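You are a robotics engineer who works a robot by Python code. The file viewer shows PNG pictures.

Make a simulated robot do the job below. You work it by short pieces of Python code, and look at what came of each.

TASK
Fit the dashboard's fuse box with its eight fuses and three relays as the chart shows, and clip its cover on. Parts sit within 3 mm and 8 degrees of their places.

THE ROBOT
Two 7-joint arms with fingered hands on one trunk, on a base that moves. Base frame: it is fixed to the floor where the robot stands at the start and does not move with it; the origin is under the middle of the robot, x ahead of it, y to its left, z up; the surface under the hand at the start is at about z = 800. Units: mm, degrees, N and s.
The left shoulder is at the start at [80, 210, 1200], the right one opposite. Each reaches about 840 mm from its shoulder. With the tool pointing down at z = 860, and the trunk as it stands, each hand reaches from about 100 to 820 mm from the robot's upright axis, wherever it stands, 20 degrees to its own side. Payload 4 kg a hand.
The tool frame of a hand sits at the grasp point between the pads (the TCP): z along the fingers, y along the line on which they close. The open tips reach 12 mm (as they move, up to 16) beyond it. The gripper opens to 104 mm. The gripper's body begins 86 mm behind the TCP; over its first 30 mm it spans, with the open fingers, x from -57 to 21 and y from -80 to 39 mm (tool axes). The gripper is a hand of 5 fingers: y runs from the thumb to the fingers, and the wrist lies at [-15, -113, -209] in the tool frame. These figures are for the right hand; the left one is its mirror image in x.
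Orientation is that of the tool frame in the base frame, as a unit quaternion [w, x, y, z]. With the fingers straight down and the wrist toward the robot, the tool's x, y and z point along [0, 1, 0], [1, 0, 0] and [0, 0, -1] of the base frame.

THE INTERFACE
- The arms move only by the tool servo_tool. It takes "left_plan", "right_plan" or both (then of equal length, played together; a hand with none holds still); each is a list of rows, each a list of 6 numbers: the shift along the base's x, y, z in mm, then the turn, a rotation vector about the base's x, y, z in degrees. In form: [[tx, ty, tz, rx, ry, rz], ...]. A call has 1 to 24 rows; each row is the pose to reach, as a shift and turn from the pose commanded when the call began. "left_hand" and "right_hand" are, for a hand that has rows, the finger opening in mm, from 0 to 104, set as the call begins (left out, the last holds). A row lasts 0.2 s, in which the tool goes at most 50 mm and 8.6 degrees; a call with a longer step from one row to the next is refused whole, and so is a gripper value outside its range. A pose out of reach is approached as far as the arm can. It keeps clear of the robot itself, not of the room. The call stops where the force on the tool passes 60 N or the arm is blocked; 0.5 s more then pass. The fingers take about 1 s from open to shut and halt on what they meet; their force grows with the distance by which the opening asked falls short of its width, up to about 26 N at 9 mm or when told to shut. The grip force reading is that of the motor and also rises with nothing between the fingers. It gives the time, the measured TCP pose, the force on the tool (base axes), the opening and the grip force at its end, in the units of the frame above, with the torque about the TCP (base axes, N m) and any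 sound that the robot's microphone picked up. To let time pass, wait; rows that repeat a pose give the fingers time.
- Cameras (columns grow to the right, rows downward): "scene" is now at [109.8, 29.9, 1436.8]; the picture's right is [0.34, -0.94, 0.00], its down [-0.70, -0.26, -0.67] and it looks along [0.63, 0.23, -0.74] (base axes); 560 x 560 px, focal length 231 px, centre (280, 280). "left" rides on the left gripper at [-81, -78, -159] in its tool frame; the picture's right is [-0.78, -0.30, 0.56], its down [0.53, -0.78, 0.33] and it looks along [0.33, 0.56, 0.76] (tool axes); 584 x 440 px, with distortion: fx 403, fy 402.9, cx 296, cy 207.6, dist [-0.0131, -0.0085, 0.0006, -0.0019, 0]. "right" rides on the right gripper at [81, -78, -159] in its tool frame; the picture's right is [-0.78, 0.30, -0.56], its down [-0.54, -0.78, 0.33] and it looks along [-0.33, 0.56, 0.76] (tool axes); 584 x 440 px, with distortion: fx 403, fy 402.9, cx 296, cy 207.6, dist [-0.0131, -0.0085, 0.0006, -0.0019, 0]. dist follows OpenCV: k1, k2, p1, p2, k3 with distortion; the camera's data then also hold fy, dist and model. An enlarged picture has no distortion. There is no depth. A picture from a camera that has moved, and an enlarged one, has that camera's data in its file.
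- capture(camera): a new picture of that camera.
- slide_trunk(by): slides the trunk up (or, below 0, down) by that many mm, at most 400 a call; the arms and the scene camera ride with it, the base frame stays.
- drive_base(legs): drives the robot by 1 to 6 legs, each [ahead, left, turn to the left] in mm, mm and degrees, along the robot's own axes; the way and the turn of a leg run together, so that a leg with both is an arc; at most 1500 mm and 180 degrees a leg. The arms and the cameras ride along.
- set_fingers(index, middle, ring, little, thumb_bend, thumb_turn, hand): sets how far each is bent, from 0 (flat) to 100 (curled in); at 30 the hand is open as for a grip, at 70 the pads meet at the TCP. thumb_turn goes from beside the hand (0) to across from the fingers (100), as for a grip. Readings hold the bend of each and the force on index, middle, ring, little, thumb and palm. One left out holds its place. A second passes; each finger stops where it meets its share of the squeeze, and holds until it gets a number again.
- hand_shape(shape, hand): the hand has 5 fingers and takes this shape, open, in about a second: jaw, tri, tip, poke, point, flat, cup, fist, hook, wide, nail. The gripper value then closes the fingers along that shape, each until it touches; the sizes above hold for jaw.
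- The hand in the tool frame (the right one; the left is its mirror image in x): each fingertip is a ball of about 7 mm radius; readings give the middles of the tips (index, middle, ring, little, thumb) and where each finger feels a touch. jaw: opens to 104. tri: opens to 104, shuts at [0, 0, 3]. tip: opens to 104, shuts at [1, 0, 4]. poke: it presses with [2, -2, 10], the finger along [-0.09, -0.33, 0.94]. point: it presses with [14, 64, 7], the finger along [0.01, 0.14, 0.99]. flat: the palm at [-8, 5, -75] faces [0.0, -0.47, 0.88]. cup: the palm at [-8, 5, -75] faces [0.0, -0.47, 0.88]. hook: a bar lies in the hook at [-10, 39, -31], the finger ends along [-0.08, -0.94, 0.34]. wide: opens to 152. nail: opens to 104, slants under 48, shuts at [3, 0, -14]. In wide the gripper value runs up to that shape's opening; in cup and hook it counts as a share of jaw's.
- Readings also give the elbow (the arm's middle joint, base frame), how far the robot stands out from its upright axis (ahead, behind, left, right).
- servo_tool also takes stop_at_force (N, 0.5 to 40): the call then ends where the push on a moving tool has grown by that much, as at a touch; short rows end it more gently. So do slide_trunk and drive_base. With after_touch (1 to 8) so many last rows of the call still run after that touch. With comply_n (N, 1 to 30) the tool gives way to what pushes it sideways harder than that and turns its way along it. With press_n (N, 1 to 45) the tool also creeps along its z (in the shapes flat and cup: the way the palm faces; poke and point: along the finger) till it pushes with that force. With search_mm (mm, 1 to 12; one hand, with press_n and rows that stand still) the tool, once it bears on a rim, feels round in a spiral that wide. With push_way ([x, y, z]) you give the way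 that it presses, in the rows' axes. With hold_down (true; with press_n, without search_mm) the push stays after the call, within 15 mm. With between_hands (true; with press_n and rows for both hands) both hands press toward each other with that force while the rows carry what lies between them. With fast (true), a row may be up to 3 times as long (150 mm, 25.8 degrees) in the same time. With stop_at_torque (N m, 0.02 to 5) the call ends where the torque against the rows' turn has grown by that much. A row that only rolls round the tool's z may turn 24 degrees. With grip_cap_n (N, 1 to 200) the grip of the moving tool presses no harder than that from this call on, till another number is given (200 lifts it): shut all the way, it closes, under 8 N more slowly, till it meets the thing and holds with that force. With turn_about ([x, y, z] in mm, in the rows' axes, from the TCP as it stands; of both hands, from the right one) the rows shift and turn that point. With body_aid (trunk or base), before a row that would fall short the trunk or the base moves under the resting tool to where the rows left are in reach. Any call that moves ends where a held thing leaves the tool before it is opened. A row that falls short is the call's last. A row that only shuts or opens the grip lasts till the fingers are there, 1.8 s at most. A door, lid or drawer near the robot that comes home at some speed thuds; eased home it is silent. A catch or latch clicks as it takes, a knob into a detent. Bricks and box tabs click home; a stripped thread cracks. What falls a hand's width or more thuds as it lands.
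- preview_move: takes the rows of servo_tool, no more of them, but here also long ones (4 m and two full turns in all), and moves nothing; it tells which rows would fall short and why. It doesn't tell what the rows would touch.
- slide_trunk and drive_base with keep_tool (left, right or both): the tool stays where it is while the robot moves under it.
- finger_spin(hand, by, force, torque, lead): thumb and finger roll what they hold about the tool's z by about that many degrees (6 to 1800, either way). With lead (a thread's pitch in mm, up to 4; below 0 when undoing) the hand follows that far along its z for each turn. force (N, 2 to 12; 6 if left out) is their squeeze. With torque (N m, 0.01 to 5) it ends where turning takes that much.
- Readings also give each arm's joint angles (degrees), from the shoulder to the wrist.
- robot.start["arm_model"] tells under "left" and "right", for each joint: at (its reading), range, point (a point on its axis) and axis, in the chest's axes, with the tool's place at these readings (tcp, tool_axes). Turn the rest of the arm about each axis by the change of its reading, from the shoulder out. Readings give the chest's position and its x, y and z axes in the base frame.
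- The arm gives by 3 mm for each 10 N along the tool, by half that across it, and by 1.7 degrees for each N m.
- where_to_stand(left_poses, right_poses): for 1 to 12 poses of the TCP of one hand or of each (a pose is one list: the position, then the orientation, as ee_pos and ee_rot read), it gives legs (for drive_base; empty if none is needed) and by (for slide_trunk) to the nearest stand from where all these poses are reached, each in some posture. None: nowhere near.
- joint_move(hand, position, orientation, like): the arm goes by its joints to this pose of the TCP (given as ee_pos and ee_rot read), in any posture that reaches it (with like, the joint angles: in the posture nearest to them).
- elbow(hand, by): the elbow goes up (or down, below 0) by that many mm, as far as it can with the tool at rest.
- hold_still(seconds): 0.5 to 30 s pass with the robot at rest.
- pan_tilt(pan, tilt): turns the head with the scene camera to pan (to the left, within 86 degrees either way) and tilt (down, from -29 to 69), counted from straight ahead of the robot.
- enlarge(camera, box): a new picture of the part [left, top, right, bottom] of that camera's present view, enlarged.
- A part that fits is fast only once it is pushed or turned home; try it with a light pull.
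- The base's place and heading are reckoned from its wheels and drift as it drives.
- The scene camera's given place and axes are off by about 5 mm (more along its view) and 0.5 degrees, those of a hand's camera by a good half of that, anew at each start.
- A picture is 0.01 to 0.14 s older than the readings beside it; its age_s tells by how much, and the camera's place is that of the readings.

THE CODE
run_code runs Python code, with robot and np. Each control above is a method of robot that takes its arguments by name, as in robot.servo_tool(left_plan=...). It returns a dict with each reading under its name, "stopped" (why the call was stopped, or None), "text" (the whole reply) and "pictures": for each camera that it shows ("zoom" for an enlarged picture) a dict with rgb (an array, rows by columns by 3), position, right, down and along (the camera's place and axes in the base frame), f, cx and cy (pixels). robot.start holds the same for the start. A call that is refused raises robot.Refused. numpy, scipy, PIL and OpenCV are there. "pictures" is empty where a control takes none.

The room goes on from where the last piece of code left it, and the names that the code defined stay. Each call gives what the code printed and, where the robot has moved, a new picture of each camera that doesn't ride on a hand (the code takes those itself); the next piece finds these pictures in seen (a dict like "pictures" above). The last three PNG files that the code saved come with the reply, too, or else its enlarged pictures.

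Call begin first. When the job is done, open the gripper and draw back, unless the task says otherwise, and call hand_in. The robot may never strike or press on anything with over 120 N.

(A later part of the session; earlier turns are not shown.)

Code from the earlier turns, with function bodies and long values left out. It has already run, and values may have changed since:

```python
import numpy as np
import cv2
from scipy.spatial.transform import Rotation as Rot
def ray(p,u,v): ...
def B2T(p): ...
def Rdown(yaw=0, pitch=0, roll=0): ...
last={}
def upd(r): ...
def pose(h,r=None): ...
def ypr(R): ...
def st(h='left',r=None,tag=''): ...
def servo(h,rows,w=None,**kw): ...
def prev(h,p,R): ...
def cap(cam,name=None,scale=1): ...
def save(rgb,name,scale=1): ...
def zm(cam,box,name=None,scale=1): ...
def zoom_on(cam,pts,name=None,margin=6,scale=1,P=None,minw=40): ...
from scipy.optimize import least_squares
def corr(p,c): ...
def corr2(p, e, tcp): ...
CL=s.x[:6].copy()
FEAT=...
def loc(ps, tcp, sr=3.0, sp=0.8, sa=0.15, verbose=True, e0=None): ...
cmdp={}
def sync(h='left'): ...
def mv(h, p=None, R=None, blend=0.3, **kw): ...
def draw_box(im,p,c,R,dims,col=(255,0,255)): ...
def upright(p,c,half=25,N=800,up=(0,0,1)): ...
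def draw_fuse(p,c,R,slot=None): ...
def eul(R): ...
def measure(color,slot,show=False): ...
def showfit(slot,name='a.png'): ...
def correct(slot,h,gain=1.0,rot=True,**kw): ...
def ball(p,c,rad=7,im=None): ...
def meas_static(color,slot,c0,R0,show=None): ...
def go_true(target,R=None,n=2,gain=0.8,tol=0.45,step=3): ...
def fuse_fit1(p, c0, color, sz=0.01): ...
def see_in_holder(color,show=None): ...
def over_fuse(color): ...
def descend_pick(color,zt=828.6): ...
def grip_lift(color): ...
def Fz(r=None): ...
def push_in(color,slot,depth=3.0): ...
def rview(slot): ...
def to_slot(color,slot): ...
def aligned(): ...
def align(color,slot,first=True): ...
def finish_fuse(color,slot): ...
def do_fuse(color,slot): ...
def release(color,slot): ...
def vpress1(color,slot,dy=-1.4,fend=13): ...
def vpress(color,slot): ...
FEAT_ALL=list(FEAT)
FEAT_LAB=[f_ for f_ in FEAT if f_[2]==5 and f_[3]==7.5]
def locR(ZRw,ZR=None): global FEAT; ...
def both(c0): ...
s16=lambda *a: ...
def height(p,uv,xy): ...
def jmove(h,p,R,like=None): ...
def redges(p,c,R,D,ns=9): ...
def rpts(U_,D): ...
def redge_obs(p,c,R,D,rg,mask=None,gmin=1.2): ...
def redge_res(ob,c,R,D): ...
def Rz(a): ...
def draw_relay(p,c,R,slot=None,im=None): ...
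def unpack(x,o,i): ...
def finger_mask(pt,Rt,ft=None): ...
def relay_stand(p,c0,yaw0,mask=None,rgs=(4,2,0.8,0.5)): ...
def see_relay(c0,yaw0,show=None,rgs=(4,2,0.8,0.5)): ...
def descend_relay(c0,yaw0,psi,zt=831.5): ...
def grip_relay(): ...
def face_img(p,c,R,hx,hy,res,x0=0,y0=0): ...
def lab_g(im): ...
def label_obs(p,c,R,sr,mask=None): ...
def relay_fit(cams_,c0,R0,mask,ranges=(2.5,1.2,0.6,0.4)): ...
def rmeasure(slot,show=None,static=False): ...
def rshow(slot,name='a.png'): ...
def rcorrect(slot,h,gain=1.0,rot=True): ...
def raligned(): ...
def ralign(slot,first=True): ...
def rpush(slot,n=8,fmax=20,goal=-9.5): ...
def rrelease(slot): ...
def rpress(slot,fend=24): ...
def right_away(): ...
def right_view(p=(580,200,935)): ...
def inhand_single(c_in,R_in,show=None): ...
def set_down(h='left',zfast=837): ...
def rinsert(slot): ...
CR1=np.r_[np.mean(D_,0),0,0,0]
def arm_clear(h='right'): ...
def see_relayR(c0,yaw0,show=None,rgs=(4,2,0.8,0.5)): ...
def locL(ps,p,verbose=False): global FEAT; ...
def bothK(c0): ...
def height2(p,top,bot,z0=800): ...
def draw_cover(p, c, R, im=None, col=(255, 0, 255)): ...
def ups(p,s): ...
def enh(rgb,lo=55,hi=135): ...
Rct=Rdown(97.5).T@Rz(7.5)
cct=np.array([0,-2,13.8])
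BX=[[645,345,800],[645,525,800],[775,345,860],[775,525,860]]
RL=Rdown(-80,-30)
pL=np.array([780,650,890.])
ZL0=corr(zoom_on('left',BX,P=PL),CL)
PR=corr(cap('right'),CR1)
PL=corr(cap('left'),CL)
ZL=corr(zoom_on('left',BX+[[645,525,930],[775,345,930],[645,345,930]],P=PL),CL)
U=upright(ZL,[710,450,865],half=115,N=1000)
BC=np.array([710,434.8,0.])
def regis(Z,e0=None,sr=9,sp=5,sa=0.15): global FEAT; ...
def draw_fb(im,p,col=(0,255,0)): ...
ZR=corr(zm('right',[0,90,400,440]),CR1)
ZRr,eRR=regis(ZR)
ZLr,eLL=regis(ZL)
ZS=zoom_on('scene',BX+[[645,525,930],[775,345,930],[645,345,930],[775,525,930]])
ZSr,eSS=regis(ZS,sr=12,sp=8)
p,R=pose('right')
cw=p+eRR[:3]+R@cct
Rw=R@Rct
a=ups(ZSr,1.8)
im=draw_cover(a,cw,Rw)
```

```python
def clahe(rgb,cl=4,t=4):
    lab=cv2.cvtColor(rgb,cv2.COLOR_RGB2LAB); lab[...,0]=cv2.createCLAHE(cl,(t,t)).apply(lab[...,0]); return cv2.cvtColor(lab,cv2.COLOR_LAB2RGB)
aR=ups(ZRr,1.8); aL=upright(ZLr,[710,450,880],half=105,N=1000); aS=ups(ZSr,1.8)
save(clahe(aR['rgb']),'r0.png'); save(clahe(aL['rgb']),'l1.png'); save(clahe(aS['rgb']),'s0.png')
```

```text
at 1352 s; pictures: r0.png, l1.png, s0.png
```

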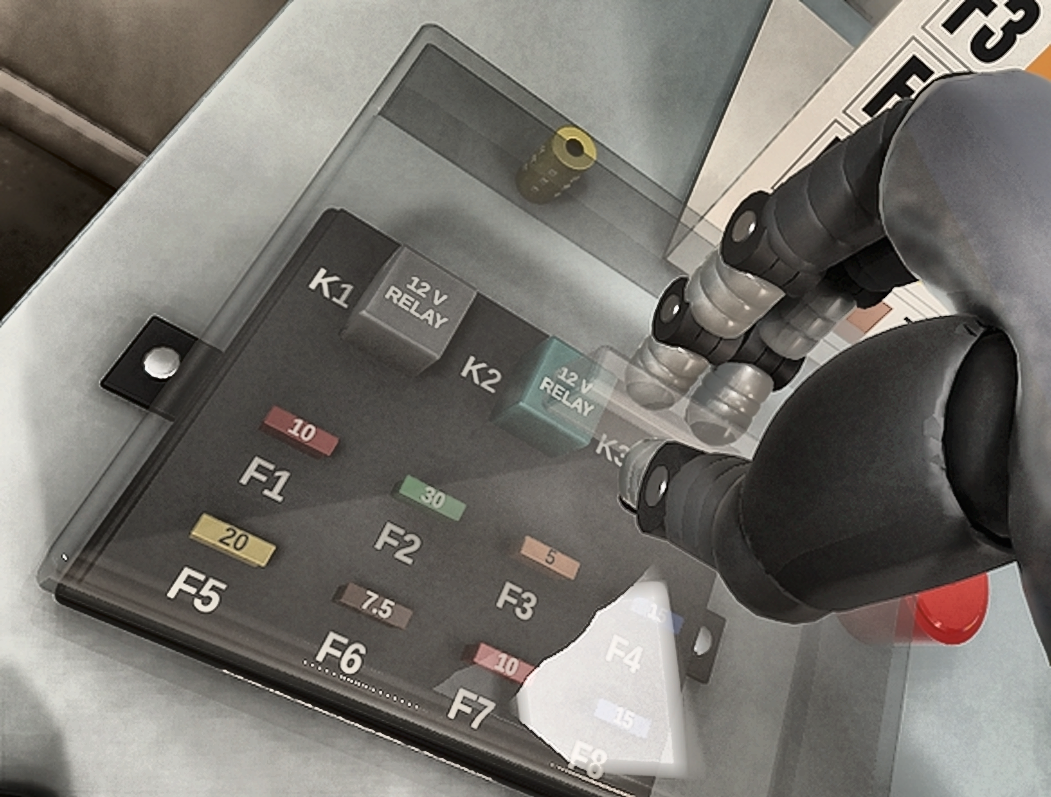

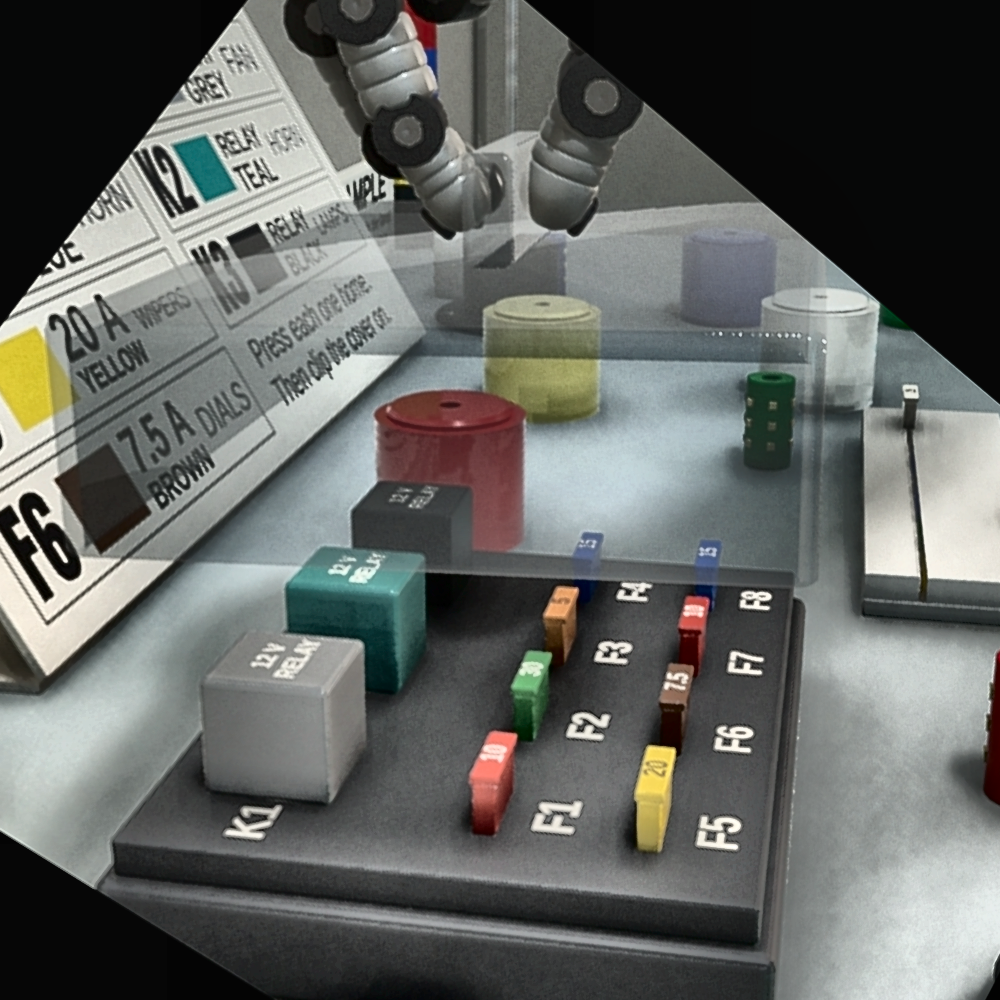

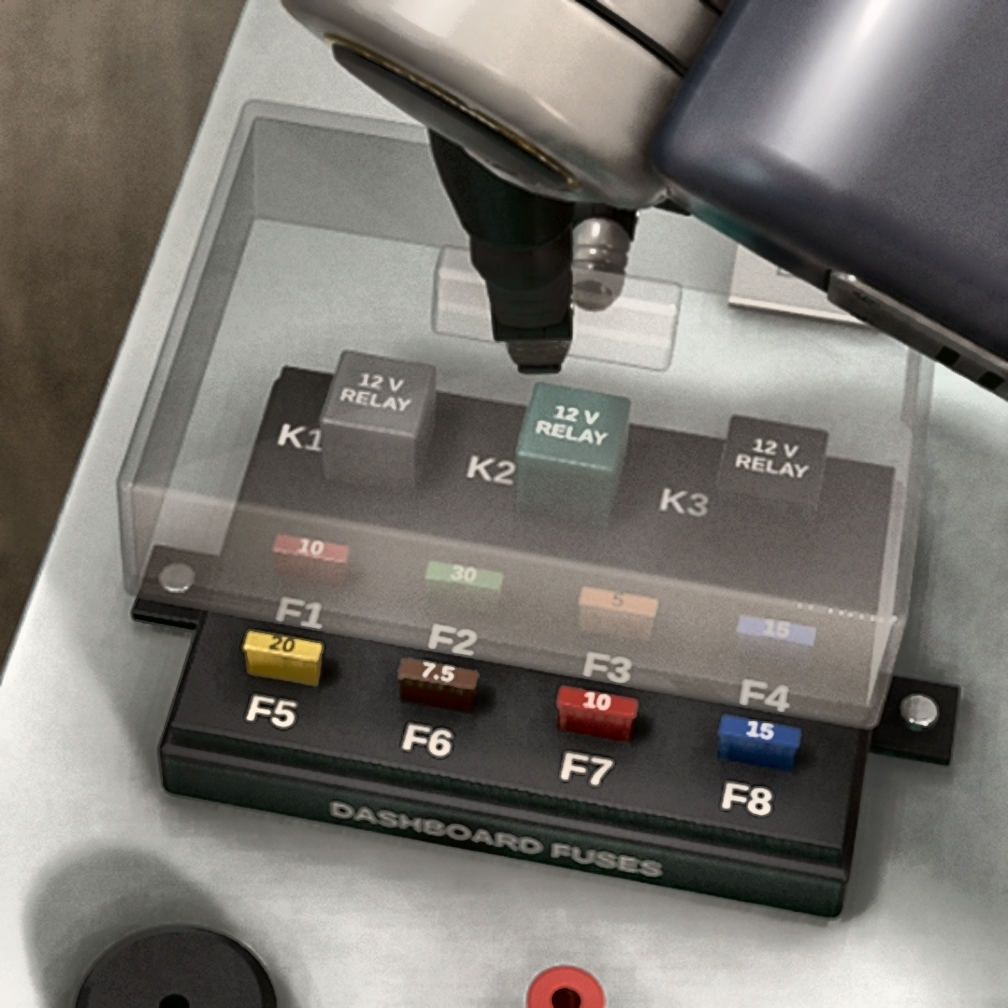

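```python
DIM=np.array([63,87,43.])
def cedge(k,D):
    b,a,H=D
    E={'TF':([b,-a,0],[b,a,0]),'TN':([-b,-a,0],[-b,a,0]),'TL':([-b,a,0],[b,a,0]),'TR':([-b,-a,0],[b,-a,0]),
       'BF':([b,-a,-H],[b,a,-H]),'BN':([-b,-a,-H],[-b,a,-H]),'BL':([-b,a,-H],[b,a,-H]),'BR':([-b,-a,-H],[b,-a,-H]),
       'VNL':([-b,a,-H],[-b,a,0]),'VFL':([b,a,-H],[b,a,0]),'VNR':([-b,-a,-H],[-b,-a,0]),'VFR':([b,-a,-H],[b,-a,0])}
    return np.array(E[k],float)
def cR(x): return Rot.from_rotvec(np.radians(x[3:6])).as_matrix()
def lres(x,obs,D):
    R=cR(x); out=[]
    for p,k,uvs in obs:
        A,B=cedge(k,D)@R.T+x[:3]
        for u,v in uvs:
            d=ray(p,u,v); n=np.cross(d,B-A); n/=np.linalg.norm(n); out.append((A-p['position'])@n)
    return np.array(out)
obs=[(aR,'TF',[(440,28),(560,112),(680,198)]),
(aL,'BL',[(190,562),(500,573),(780,585)]),(aL,'TL',[(430,329),(620,332),(720,333)]),(aL,'TR',[(640,205),(720,208)]),(aL,'TF',[(130,285),(250,228)]),(aL,'VNL',[(826,350),(818,570)]),
(aS,'TF',[(260,100),(420,124)]),(aS,'TL',[(235,125),(125,470)]),(aS,'BN',[(260,624),(520,672),(800,718)]),(aS,'VNL',[(117,495),(125,585)]),(aS,'TR',[(933,380),(905,620)])]
x0=np.r_[711,437,930,0,0,0,DIM]
so=least_squares(lambda x:np.r_[lres(x,obs,x[6:])/0.5,(x[6:]-DIM)/1.5],x0,loss='soft_l1'); xc=so.x
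print(xc.round(2)); print(lres(xc,obs,xc[6:]).round(1))
def draw_c(p,x,D=None,im=None,col=(255,0,255)):
    D=DIM if D is None else D
    im=p['rgb'].copy() if im is None else im; R=cR(x)
    draw_box(im,p,x[:3]+R@np.array([0,0,-D[2]/2]),R,(2*D[0],2*D[1],D[2]),col)
    draw_box(im,p,x[:3]+R@np.array([0,0,10]),R,(10,56,20),col)
    return im
for a,n in [(aR,'r0.png'),(aL,'l1.png'),(aS,'s0.png')]:
    save(draw_c(a,xc,xc[6:],clahe(a['rgb'])),n)
```

```text
[709.87 437.05 930.2    1.96   0.91   1.48  63.7   87.38  40.99]
[ 0.3 -0.1 -0.2  0.2 -0.4 -0.7  0.2  0.  -0.2 -0.1  0.5  0.2 -1.4  0.5  0.2  0.3 -0.1  0.2 -0.1  0.4  0.8 -0.1  0.3 -0.1 -0.5  0.4]
at 1352 s; pictures: r0.png, l1.png, s0.png
```

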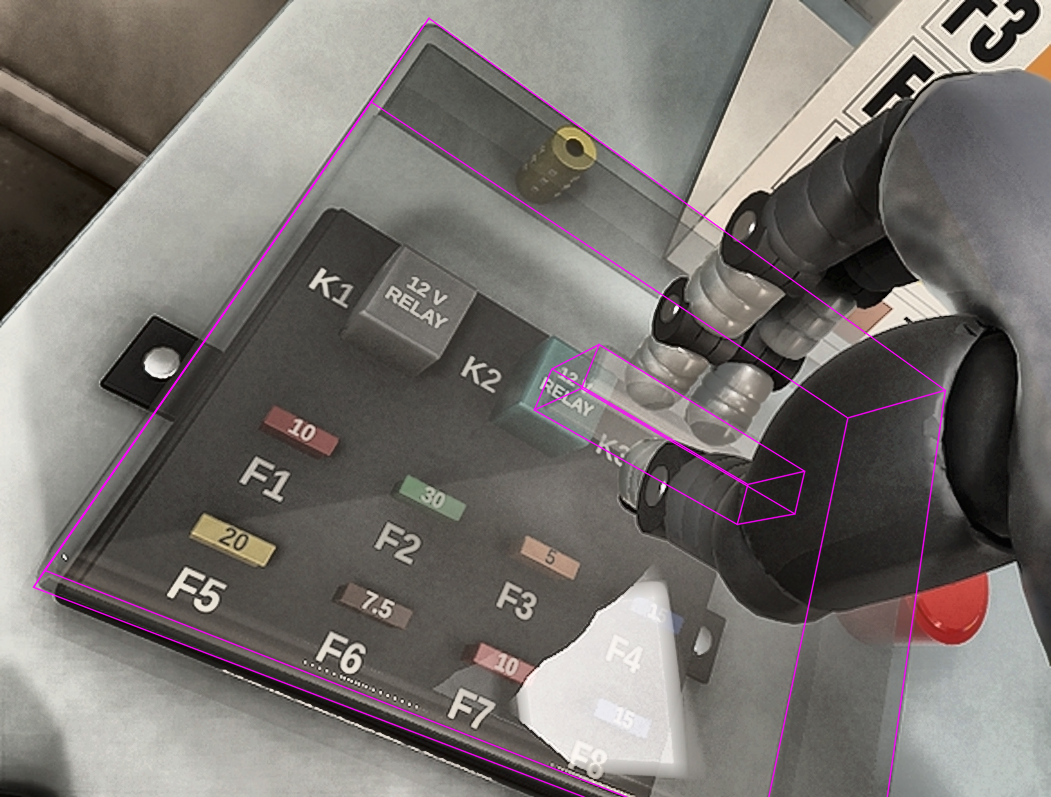

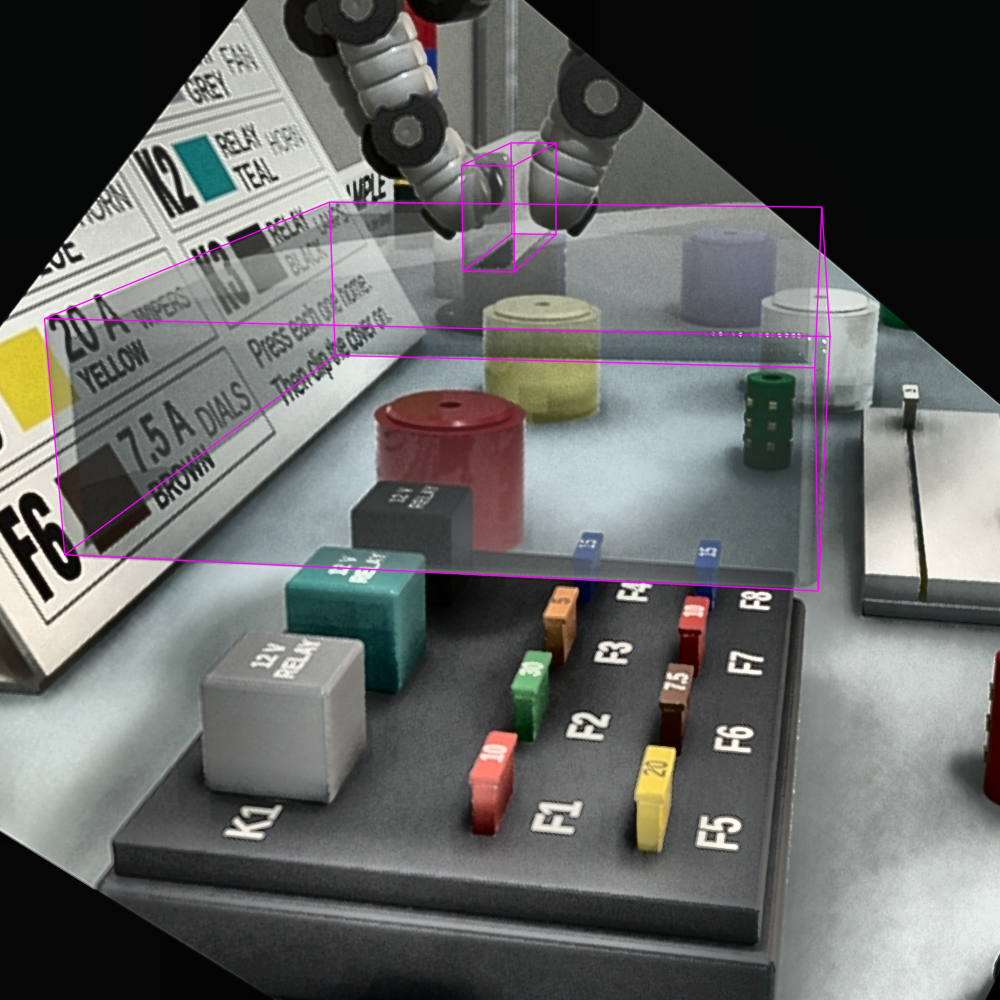

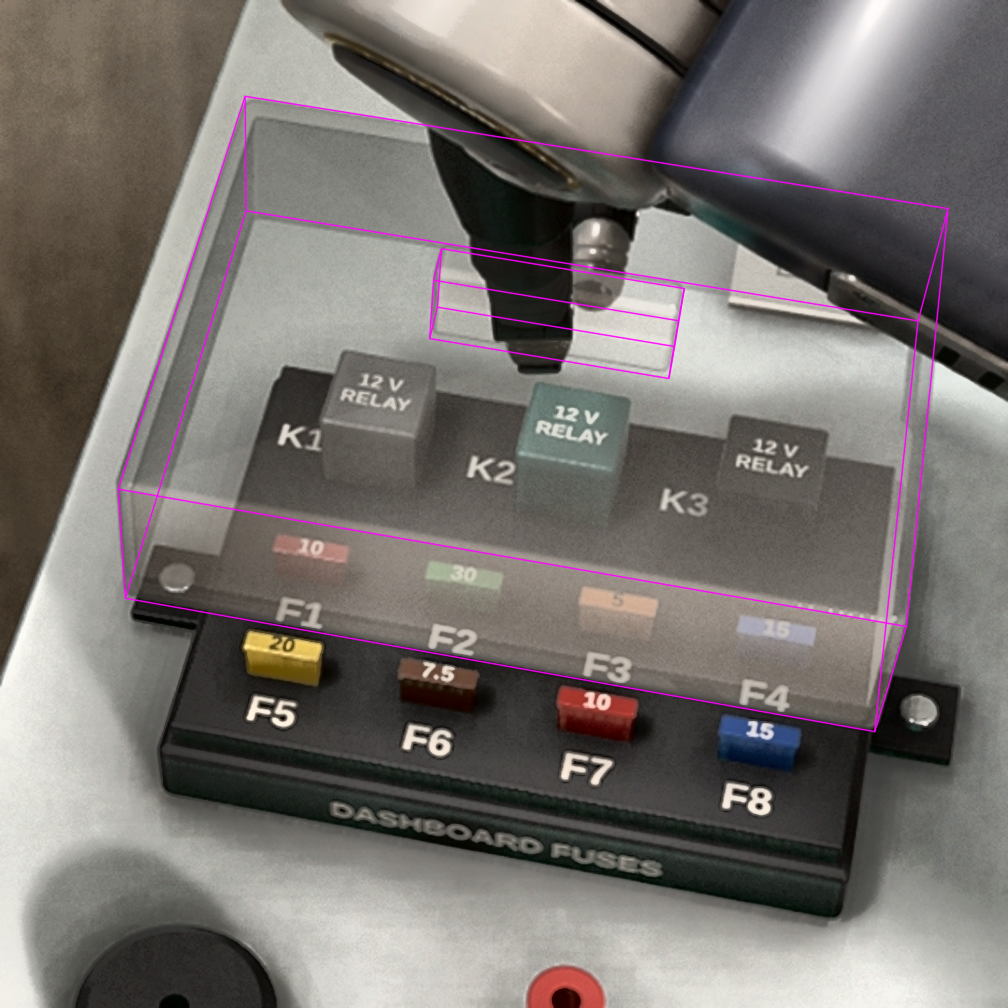

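```python
DIM=np.array([63.6,87.4,41.2])
def cover_to(x,ztop,gain=1.0,gr=1.0,**kw):
    # move the hand so that the cover (pose x) goes level over the box with its top at ztop
    p0,R0=cmdp['right']; pt=pose('right')[0]+eRR[:3]
    dR=Rot.from_rotvec(-np.radians(x[3:6])*gr).as_matrix()
    c_new=pt+dR@(x[:3]-pt)
    d=np.array([710,434.8,ztop])-c_new; d[:2]*=gain
    return mv('right',p0+d,dR@R0,blend=0,**kw)
def views():
    global eRR,eLL,eSS
    ZR=corr(zm('right',[0,90,400,440]),CR1); ZRr,eRR=regis(ZR,eRR,sr=4)
    PL=corr(cap('left'),CL)
    box=BX+[[645,525,900],[775,345,900],[645,345,900],[775,525,900]]
    ZL=corr(zoom_on('left',box,P=PL),CL); ZLr,eLL=regis(ZL,eLL,sr=4)
    ZS=zoom_on('scene',box); ZSr,eSS=regis(ZS,eSS,sr=5,sp=8)
    return ups(ZRr,1.8),upright(ZLr,[710,450,850],half=105,N=1000),ups(ZSr,1.8)
sync('right')
r=cover_to(xc,893,step=6,astep=0.6,stop_at_force=3); st('right'); print(last['right_touch'])
aR,aL,aS=views()
x1=np.r_[710,434.8,893,0,0,0]
for a,n in [(aR,'r0.png'),(aL,'l1.png'),(aS,'s0.png')]:
    im=draw_c(a,x1,None,clahe(a['rgb'])); save(im,n)
```

```text
t=1354 right p [710.  437.6 906.3] ypr [-1.4 -1.  -2.1] F [ 0.6  0.  -1.9] M [0.03 0.01 0.01] w 3.8 gf 15.6 ff [8.3, 7.1, 0.1, 0.0, 15.4, 0.0] stop: None 
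[[9.4, 2.0, 3.5], [-8.9, 2.5, 4.3], None, None, [-0.6, -7.0, 2.8]]
loc n 7 e [ 2.33  0.18 -0.77 -0.02  0.1   0.22] rms 0.009
loc n 9 e [ 0.47 -0.15 -1.03  0.1  -0.12  0.06] rms 0.014
loc n 11 e [-4.03  6.41  3.29  0.51  0.05  0.47] rms 0.024
at 1354 s; pictures: scene, r0.png, l1.png, s0.png
```

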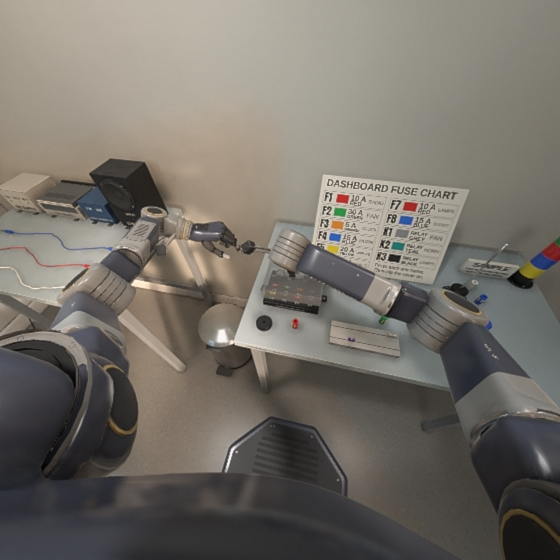

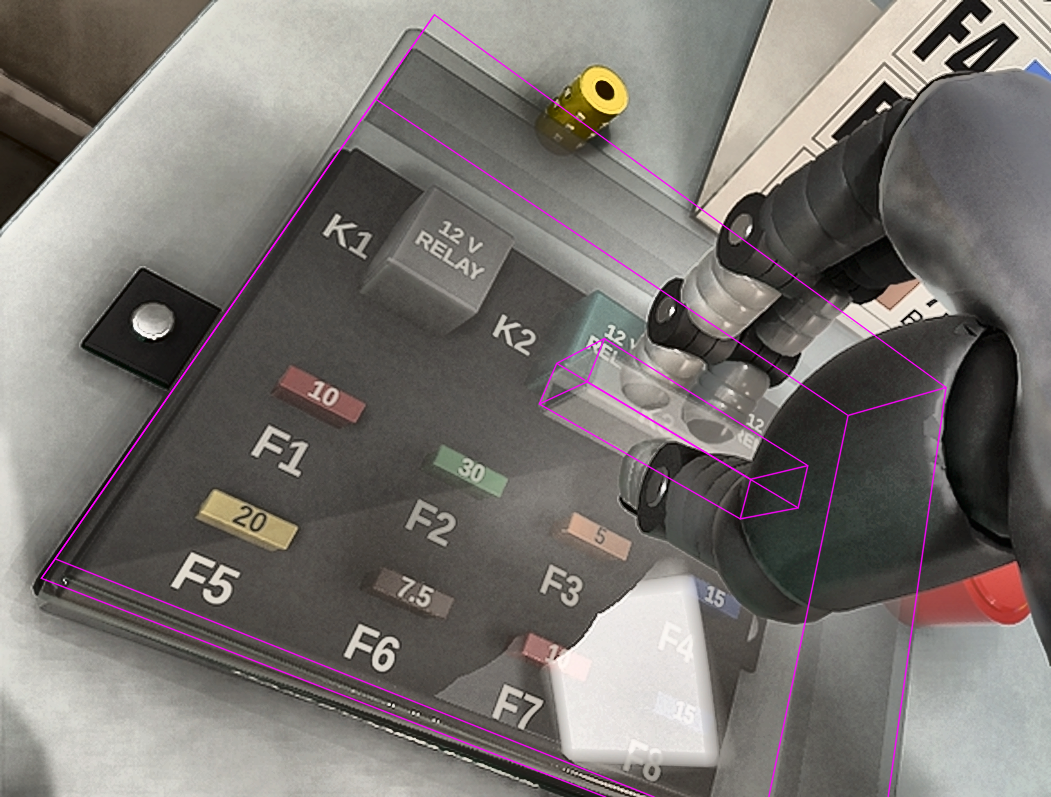

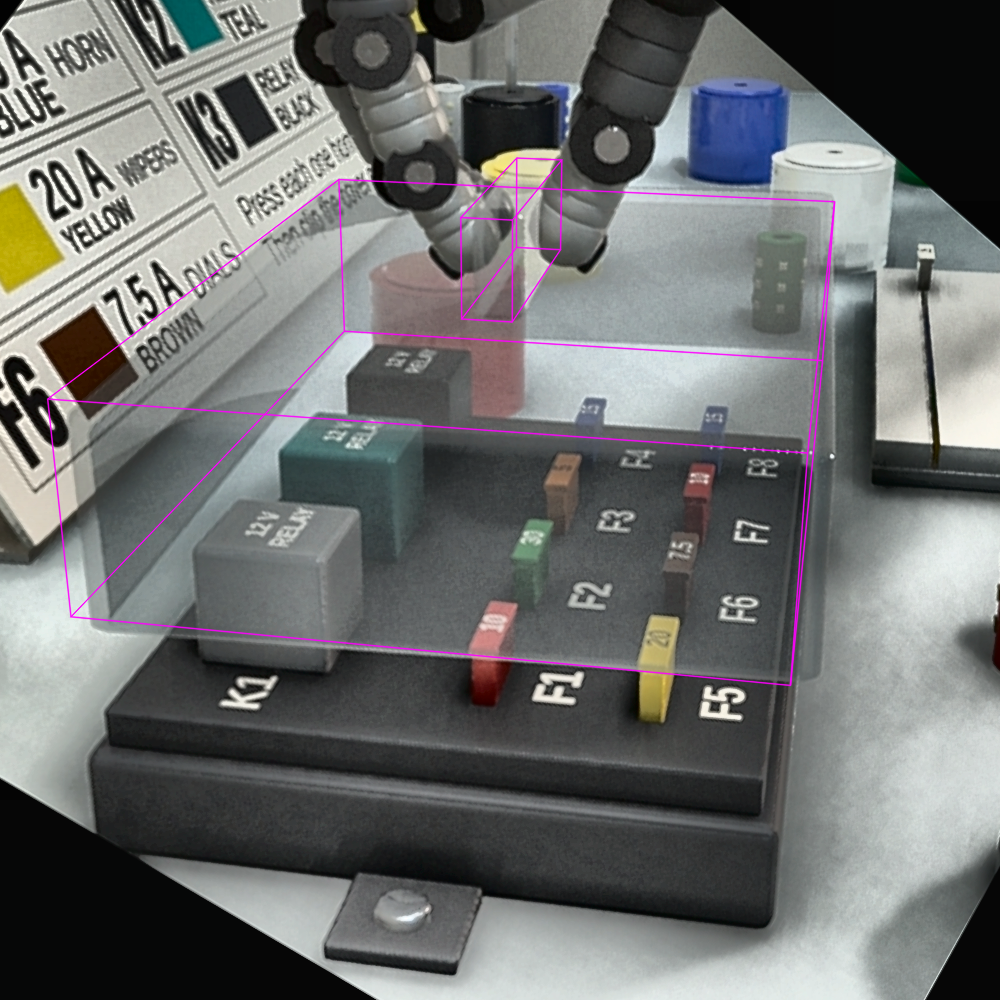

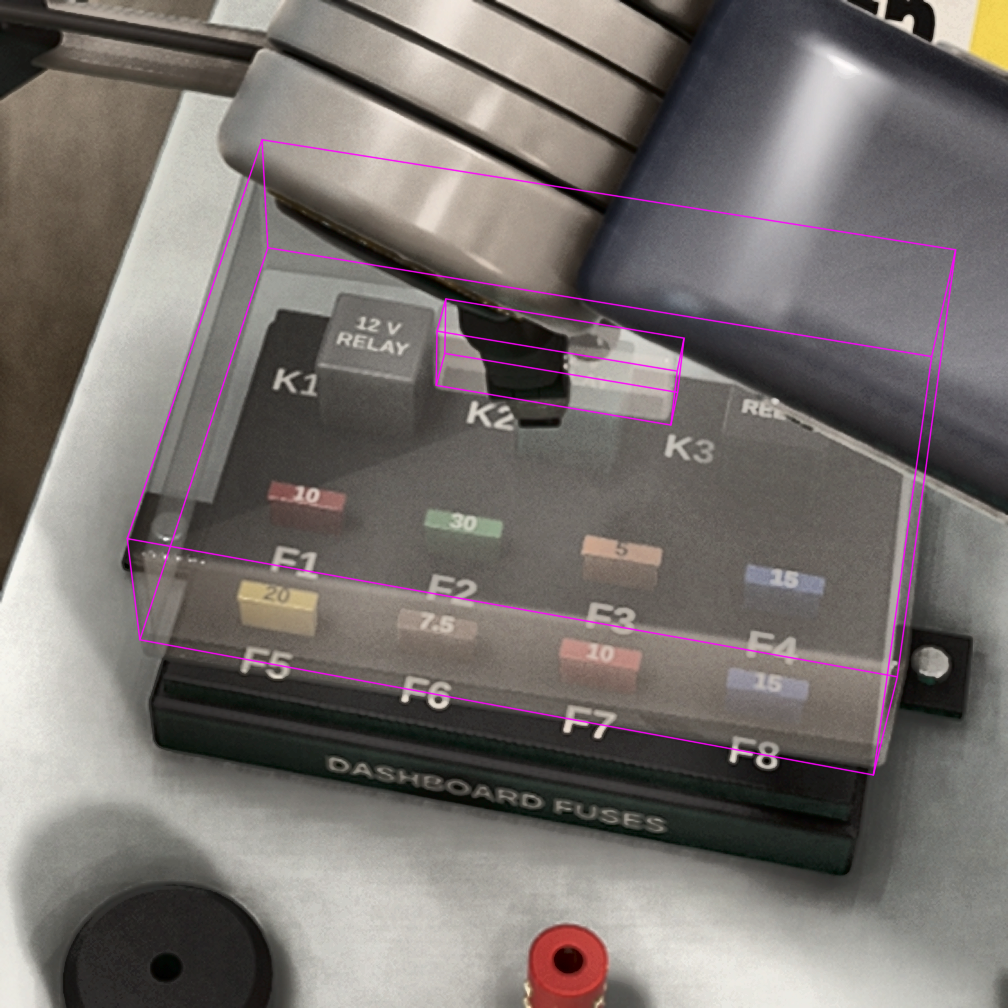

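```python
print(last['right_fingertips'], last['right_bend'], last['right_finger forces'])
obs=[(aR,'TF',[(430,33),(520,93),(660,192)]),
(aL,'BL',[(120,631),(420,652),(790,676)]),(aL,'TR',[(700,189),(800,192)]),(aL,'VNL',[(835,470),(821,670)]),(aL,'VFL',[(68,450),(87,620)]),(aL,'TN',[(838,250),(836,420)]),
(aS,'TL',[(245,200),(150,490)]),(aS,'BN',[(200,664),(520,714),(860,763)]),(aS,'VNL',[(133,580),(142,650)]),(aS,'TR',[(925,500),(903,660)])]
so=least_squares(lambda x:lres(x,obs,DIM)/0.5,x1,loss='soft_l1'); xc=so.x
print(xc.round(2)); print(lres(xc,obs,DIM).round(1))
for a,n in [(aR,'r0.png'),(aL,'l1.png'),(aS,'s0.png')]:
    save(draw_c(a,xc,None,clahe(a['rgb'])),n)
```

```text
[[8.7, 7.4, 3.7], [-8.1, 8.3, 4.4], [-25.1, -3.8, -65.1], [-36.9, -5.4, -70.3], [0.1, -12.1, 2.5]] [70.0, 69.0, 100.0, 100.0, 66.0, 100.0] [8.3, 7.1, 0.1, 0.0, 15.4, 0.0]
[708.24 434.75 893.34  -0.48   0.9    1.43]
[ 0.  -0.3  0.4  0.1  0.1 -0.1  0.   0.2 -0.4 -0.2  0.6  0.9  1.   0.4 -1.5 -0.3 -0.1 -0.2 -1.3  0.   0.1 -0.3  0.9]
at 1354 s; pictures: r0.png, l1.png, s0.png
```

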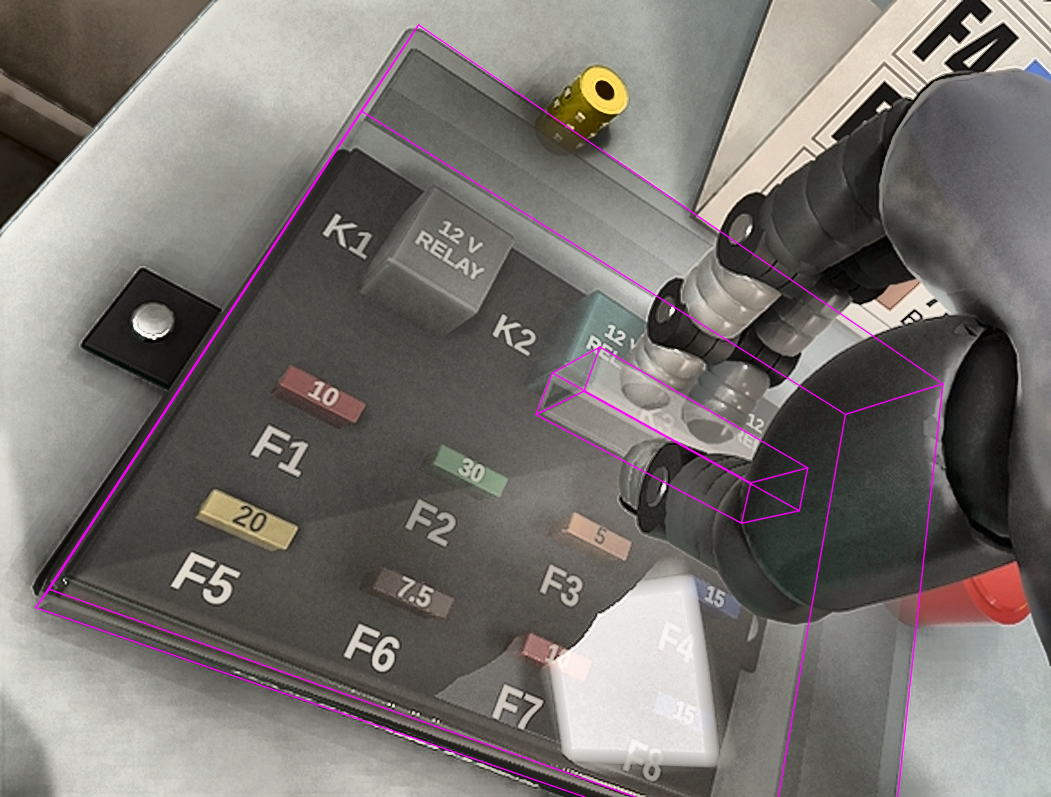

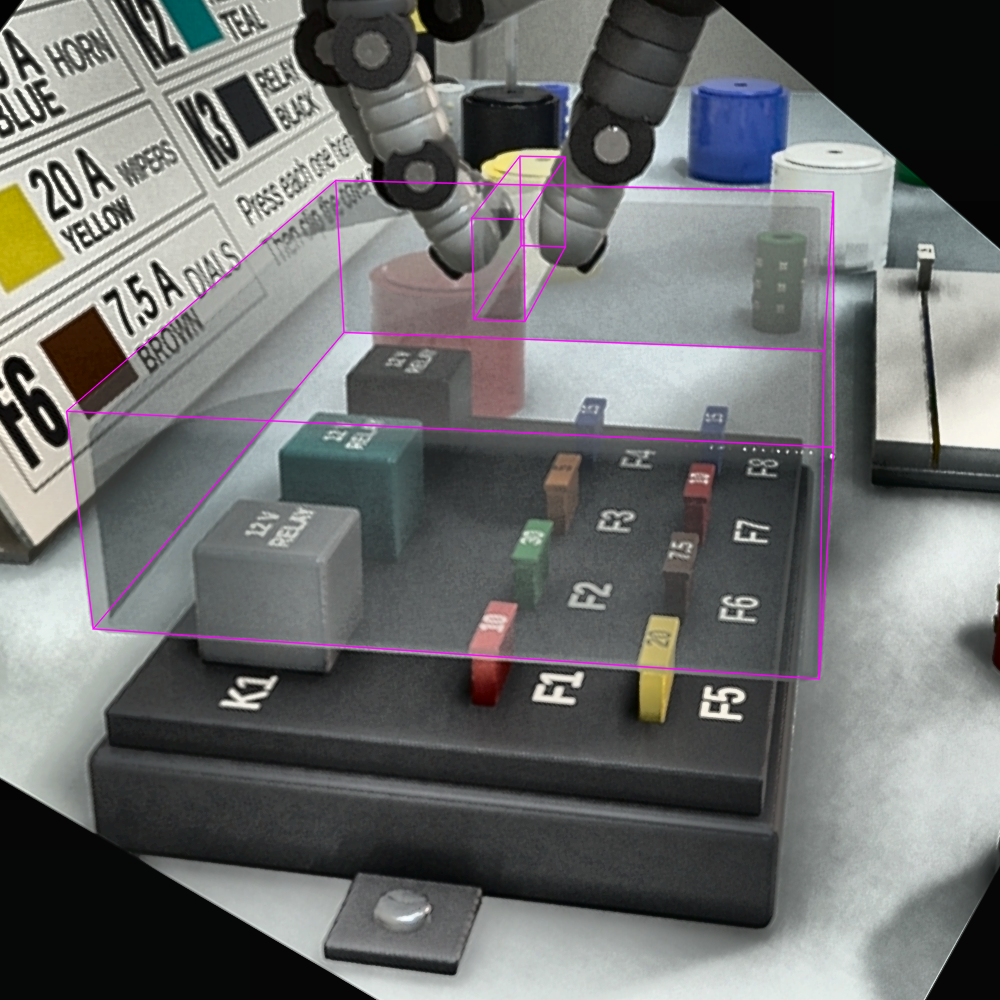

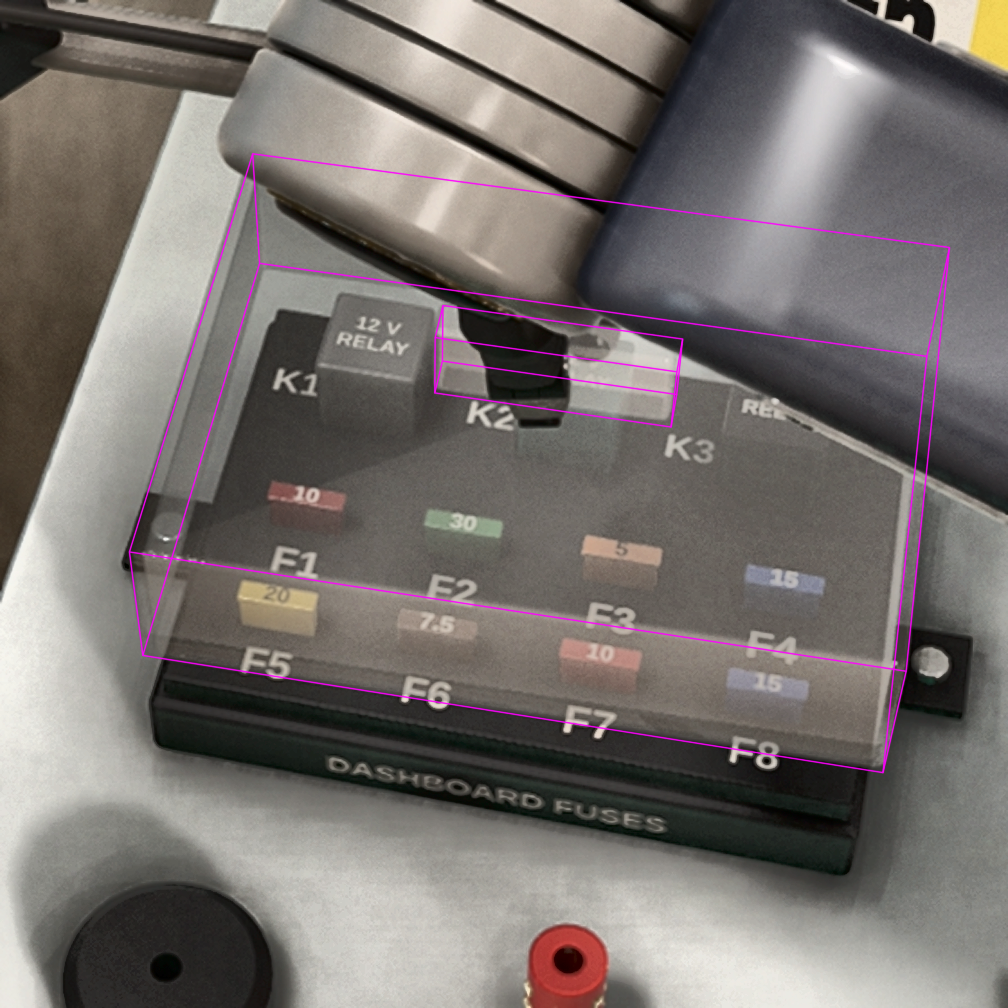

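```python
def corner_crop():
    Z=zm('right',[120,85,220,160]); return Z['rgb']
c0=corner_crop()
upd(robot.hold_still(seconds=1.5)); c1=corner_crop()
r=servo('right',[[0]*6]*4,w=0,grip_cap_n=200); st('right'); print(last['right_fingertips'],last['right_touch']); c2=corner_crop()
upd(robot.hold_still(seconds=1.5)); c3=corner_crop(); st('right')
im=np.vstack([np.hstack([c0,c1]),np.hstack([c2,c3])]); save(clahe(im,3,2),'r0.png')
```

```text
t=1356 right p [710.  437.8 906.1] ypr [-1.4 -1.  -2.1] F [-0.2  0.6 -0.5] M [-0.06  0.01 -0.02] w 0.7 gf 25.6 ff [12.4, 13.3, 0.1, 0.0, 25.6, 0.0] stop: None 
[[11.5, 4.5, 2.7], [-5.4, 6.7, 3.8], [-25.1, -3.8, -65.1], [-36.9, -5.4, -70.3], [-0.1, -12.7, 3.6]] [[10.0, 0.6, 3.3], [-6.3, 2.9, 3.8], None, None, [1.4, -7.9, 2.7]]
 t=1358 right p [710.  437.7 906.1] ypr [-1.4 -1.  -2.1] F [-0.4  0.7 -1.3] M [ 0.04 -0.02  0.06] w 1.0 gf 25.8 ff [15.2, 10.6, 0.1, 0.0, 25.9, 0.1] stop: None
at 1358 s; pictures: scene, r0.png
```

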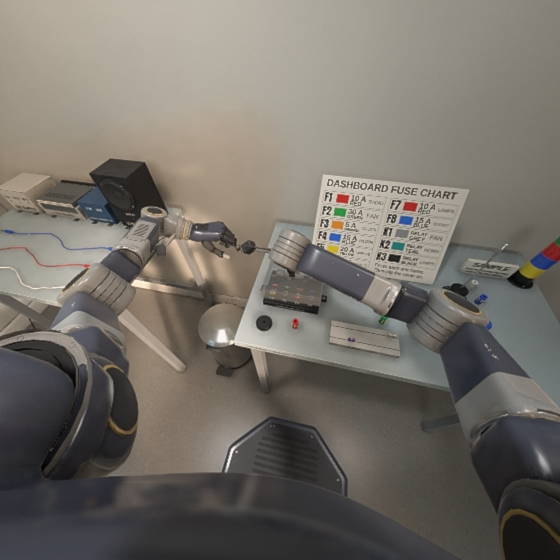

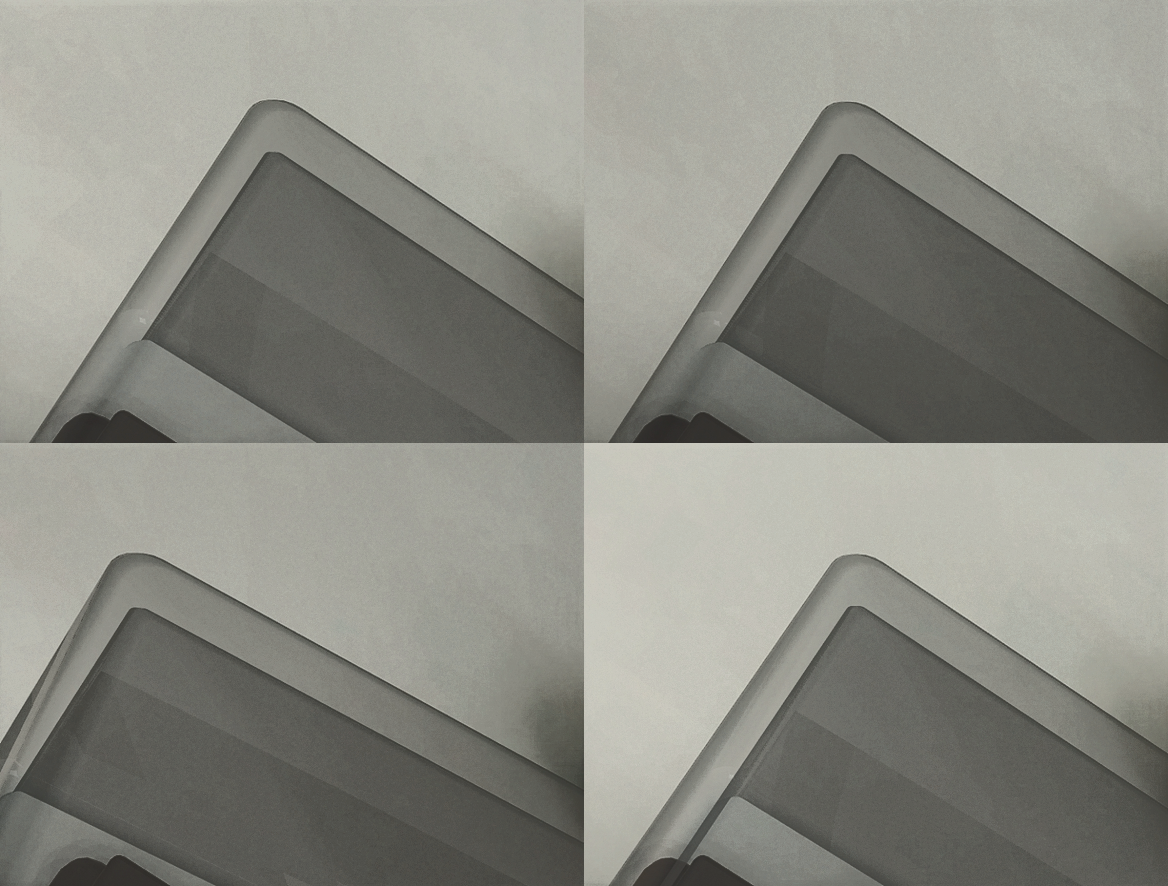

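```python
r=servo('right',[[0]*6]*3,w=0,grip_cap_n=10); st('right')
cs_=[]
for i in range(6):
    cs_.append(corner_crop()); upd(robot.hold_still(seconds=0.8)); print(last['right_finger forces'],last['right_fingertips'][:2],last['right_fingertips'][4])
im=np.vstack([np.hstack(cs_[:3]),np.hstack(cs_[3:])]); save(clahe(im,3,2),'r0.png',0.7)
```

```text
t=1359 right p [710.  437.8 906.1] ypr [-1.4 -1.  -2.1] F [ 1.   0.9 -0.7] M [-0.04  0.    0.  ] w 1.7 gf 9.9 ff [7.0, 4.5, 0.1, 0.0, 11.6, 0.1] stop: None 
[6.4, 3.8, 0.0, 0.0, 10.1, 0.0] [[10.3, 6.0, 3.9], [-8.6, 7.9, 3.6]] [1.7, -13.0, 3.2]
[6.2, 3.7, 0.1, 0.0, 10.1, 0.0] [[10.3, 6.0, 3.9], [-8.6, 7.9, 3.6]] [1.7, -13.0, 3.2]
[6.3, 3.8, 0.1, 0.1, 10.2, 0.0] [[10.3, 6.0, 3.9], [-8.6, 7.9, 3.6]] [1.7, -13.0, 3.2]
[6.3, 3.8, 0.0, 0.1, 10.2, 0.0] [[10.3, 6.0, 3.9], [-8.6, 7.9, 3.6]] [1.7, -13.0, 3.2]
[6.2, 3.8, 0.0, 0.1, 10.2, 0.1] [[10.3, 6.0, 3.9], [-8.6, 7.9, 3.6]] [1.7, -13.0, 3.2]
[6.0, 4.0, 0.0, 0.0, 9.9, 0.1] [[10.3, 6.0, 3.9], [-8.9, 8.4, 4.4]] [-0.4, -13.3, 3.3]
at 1363 s; pictures: scene, r0.png
```

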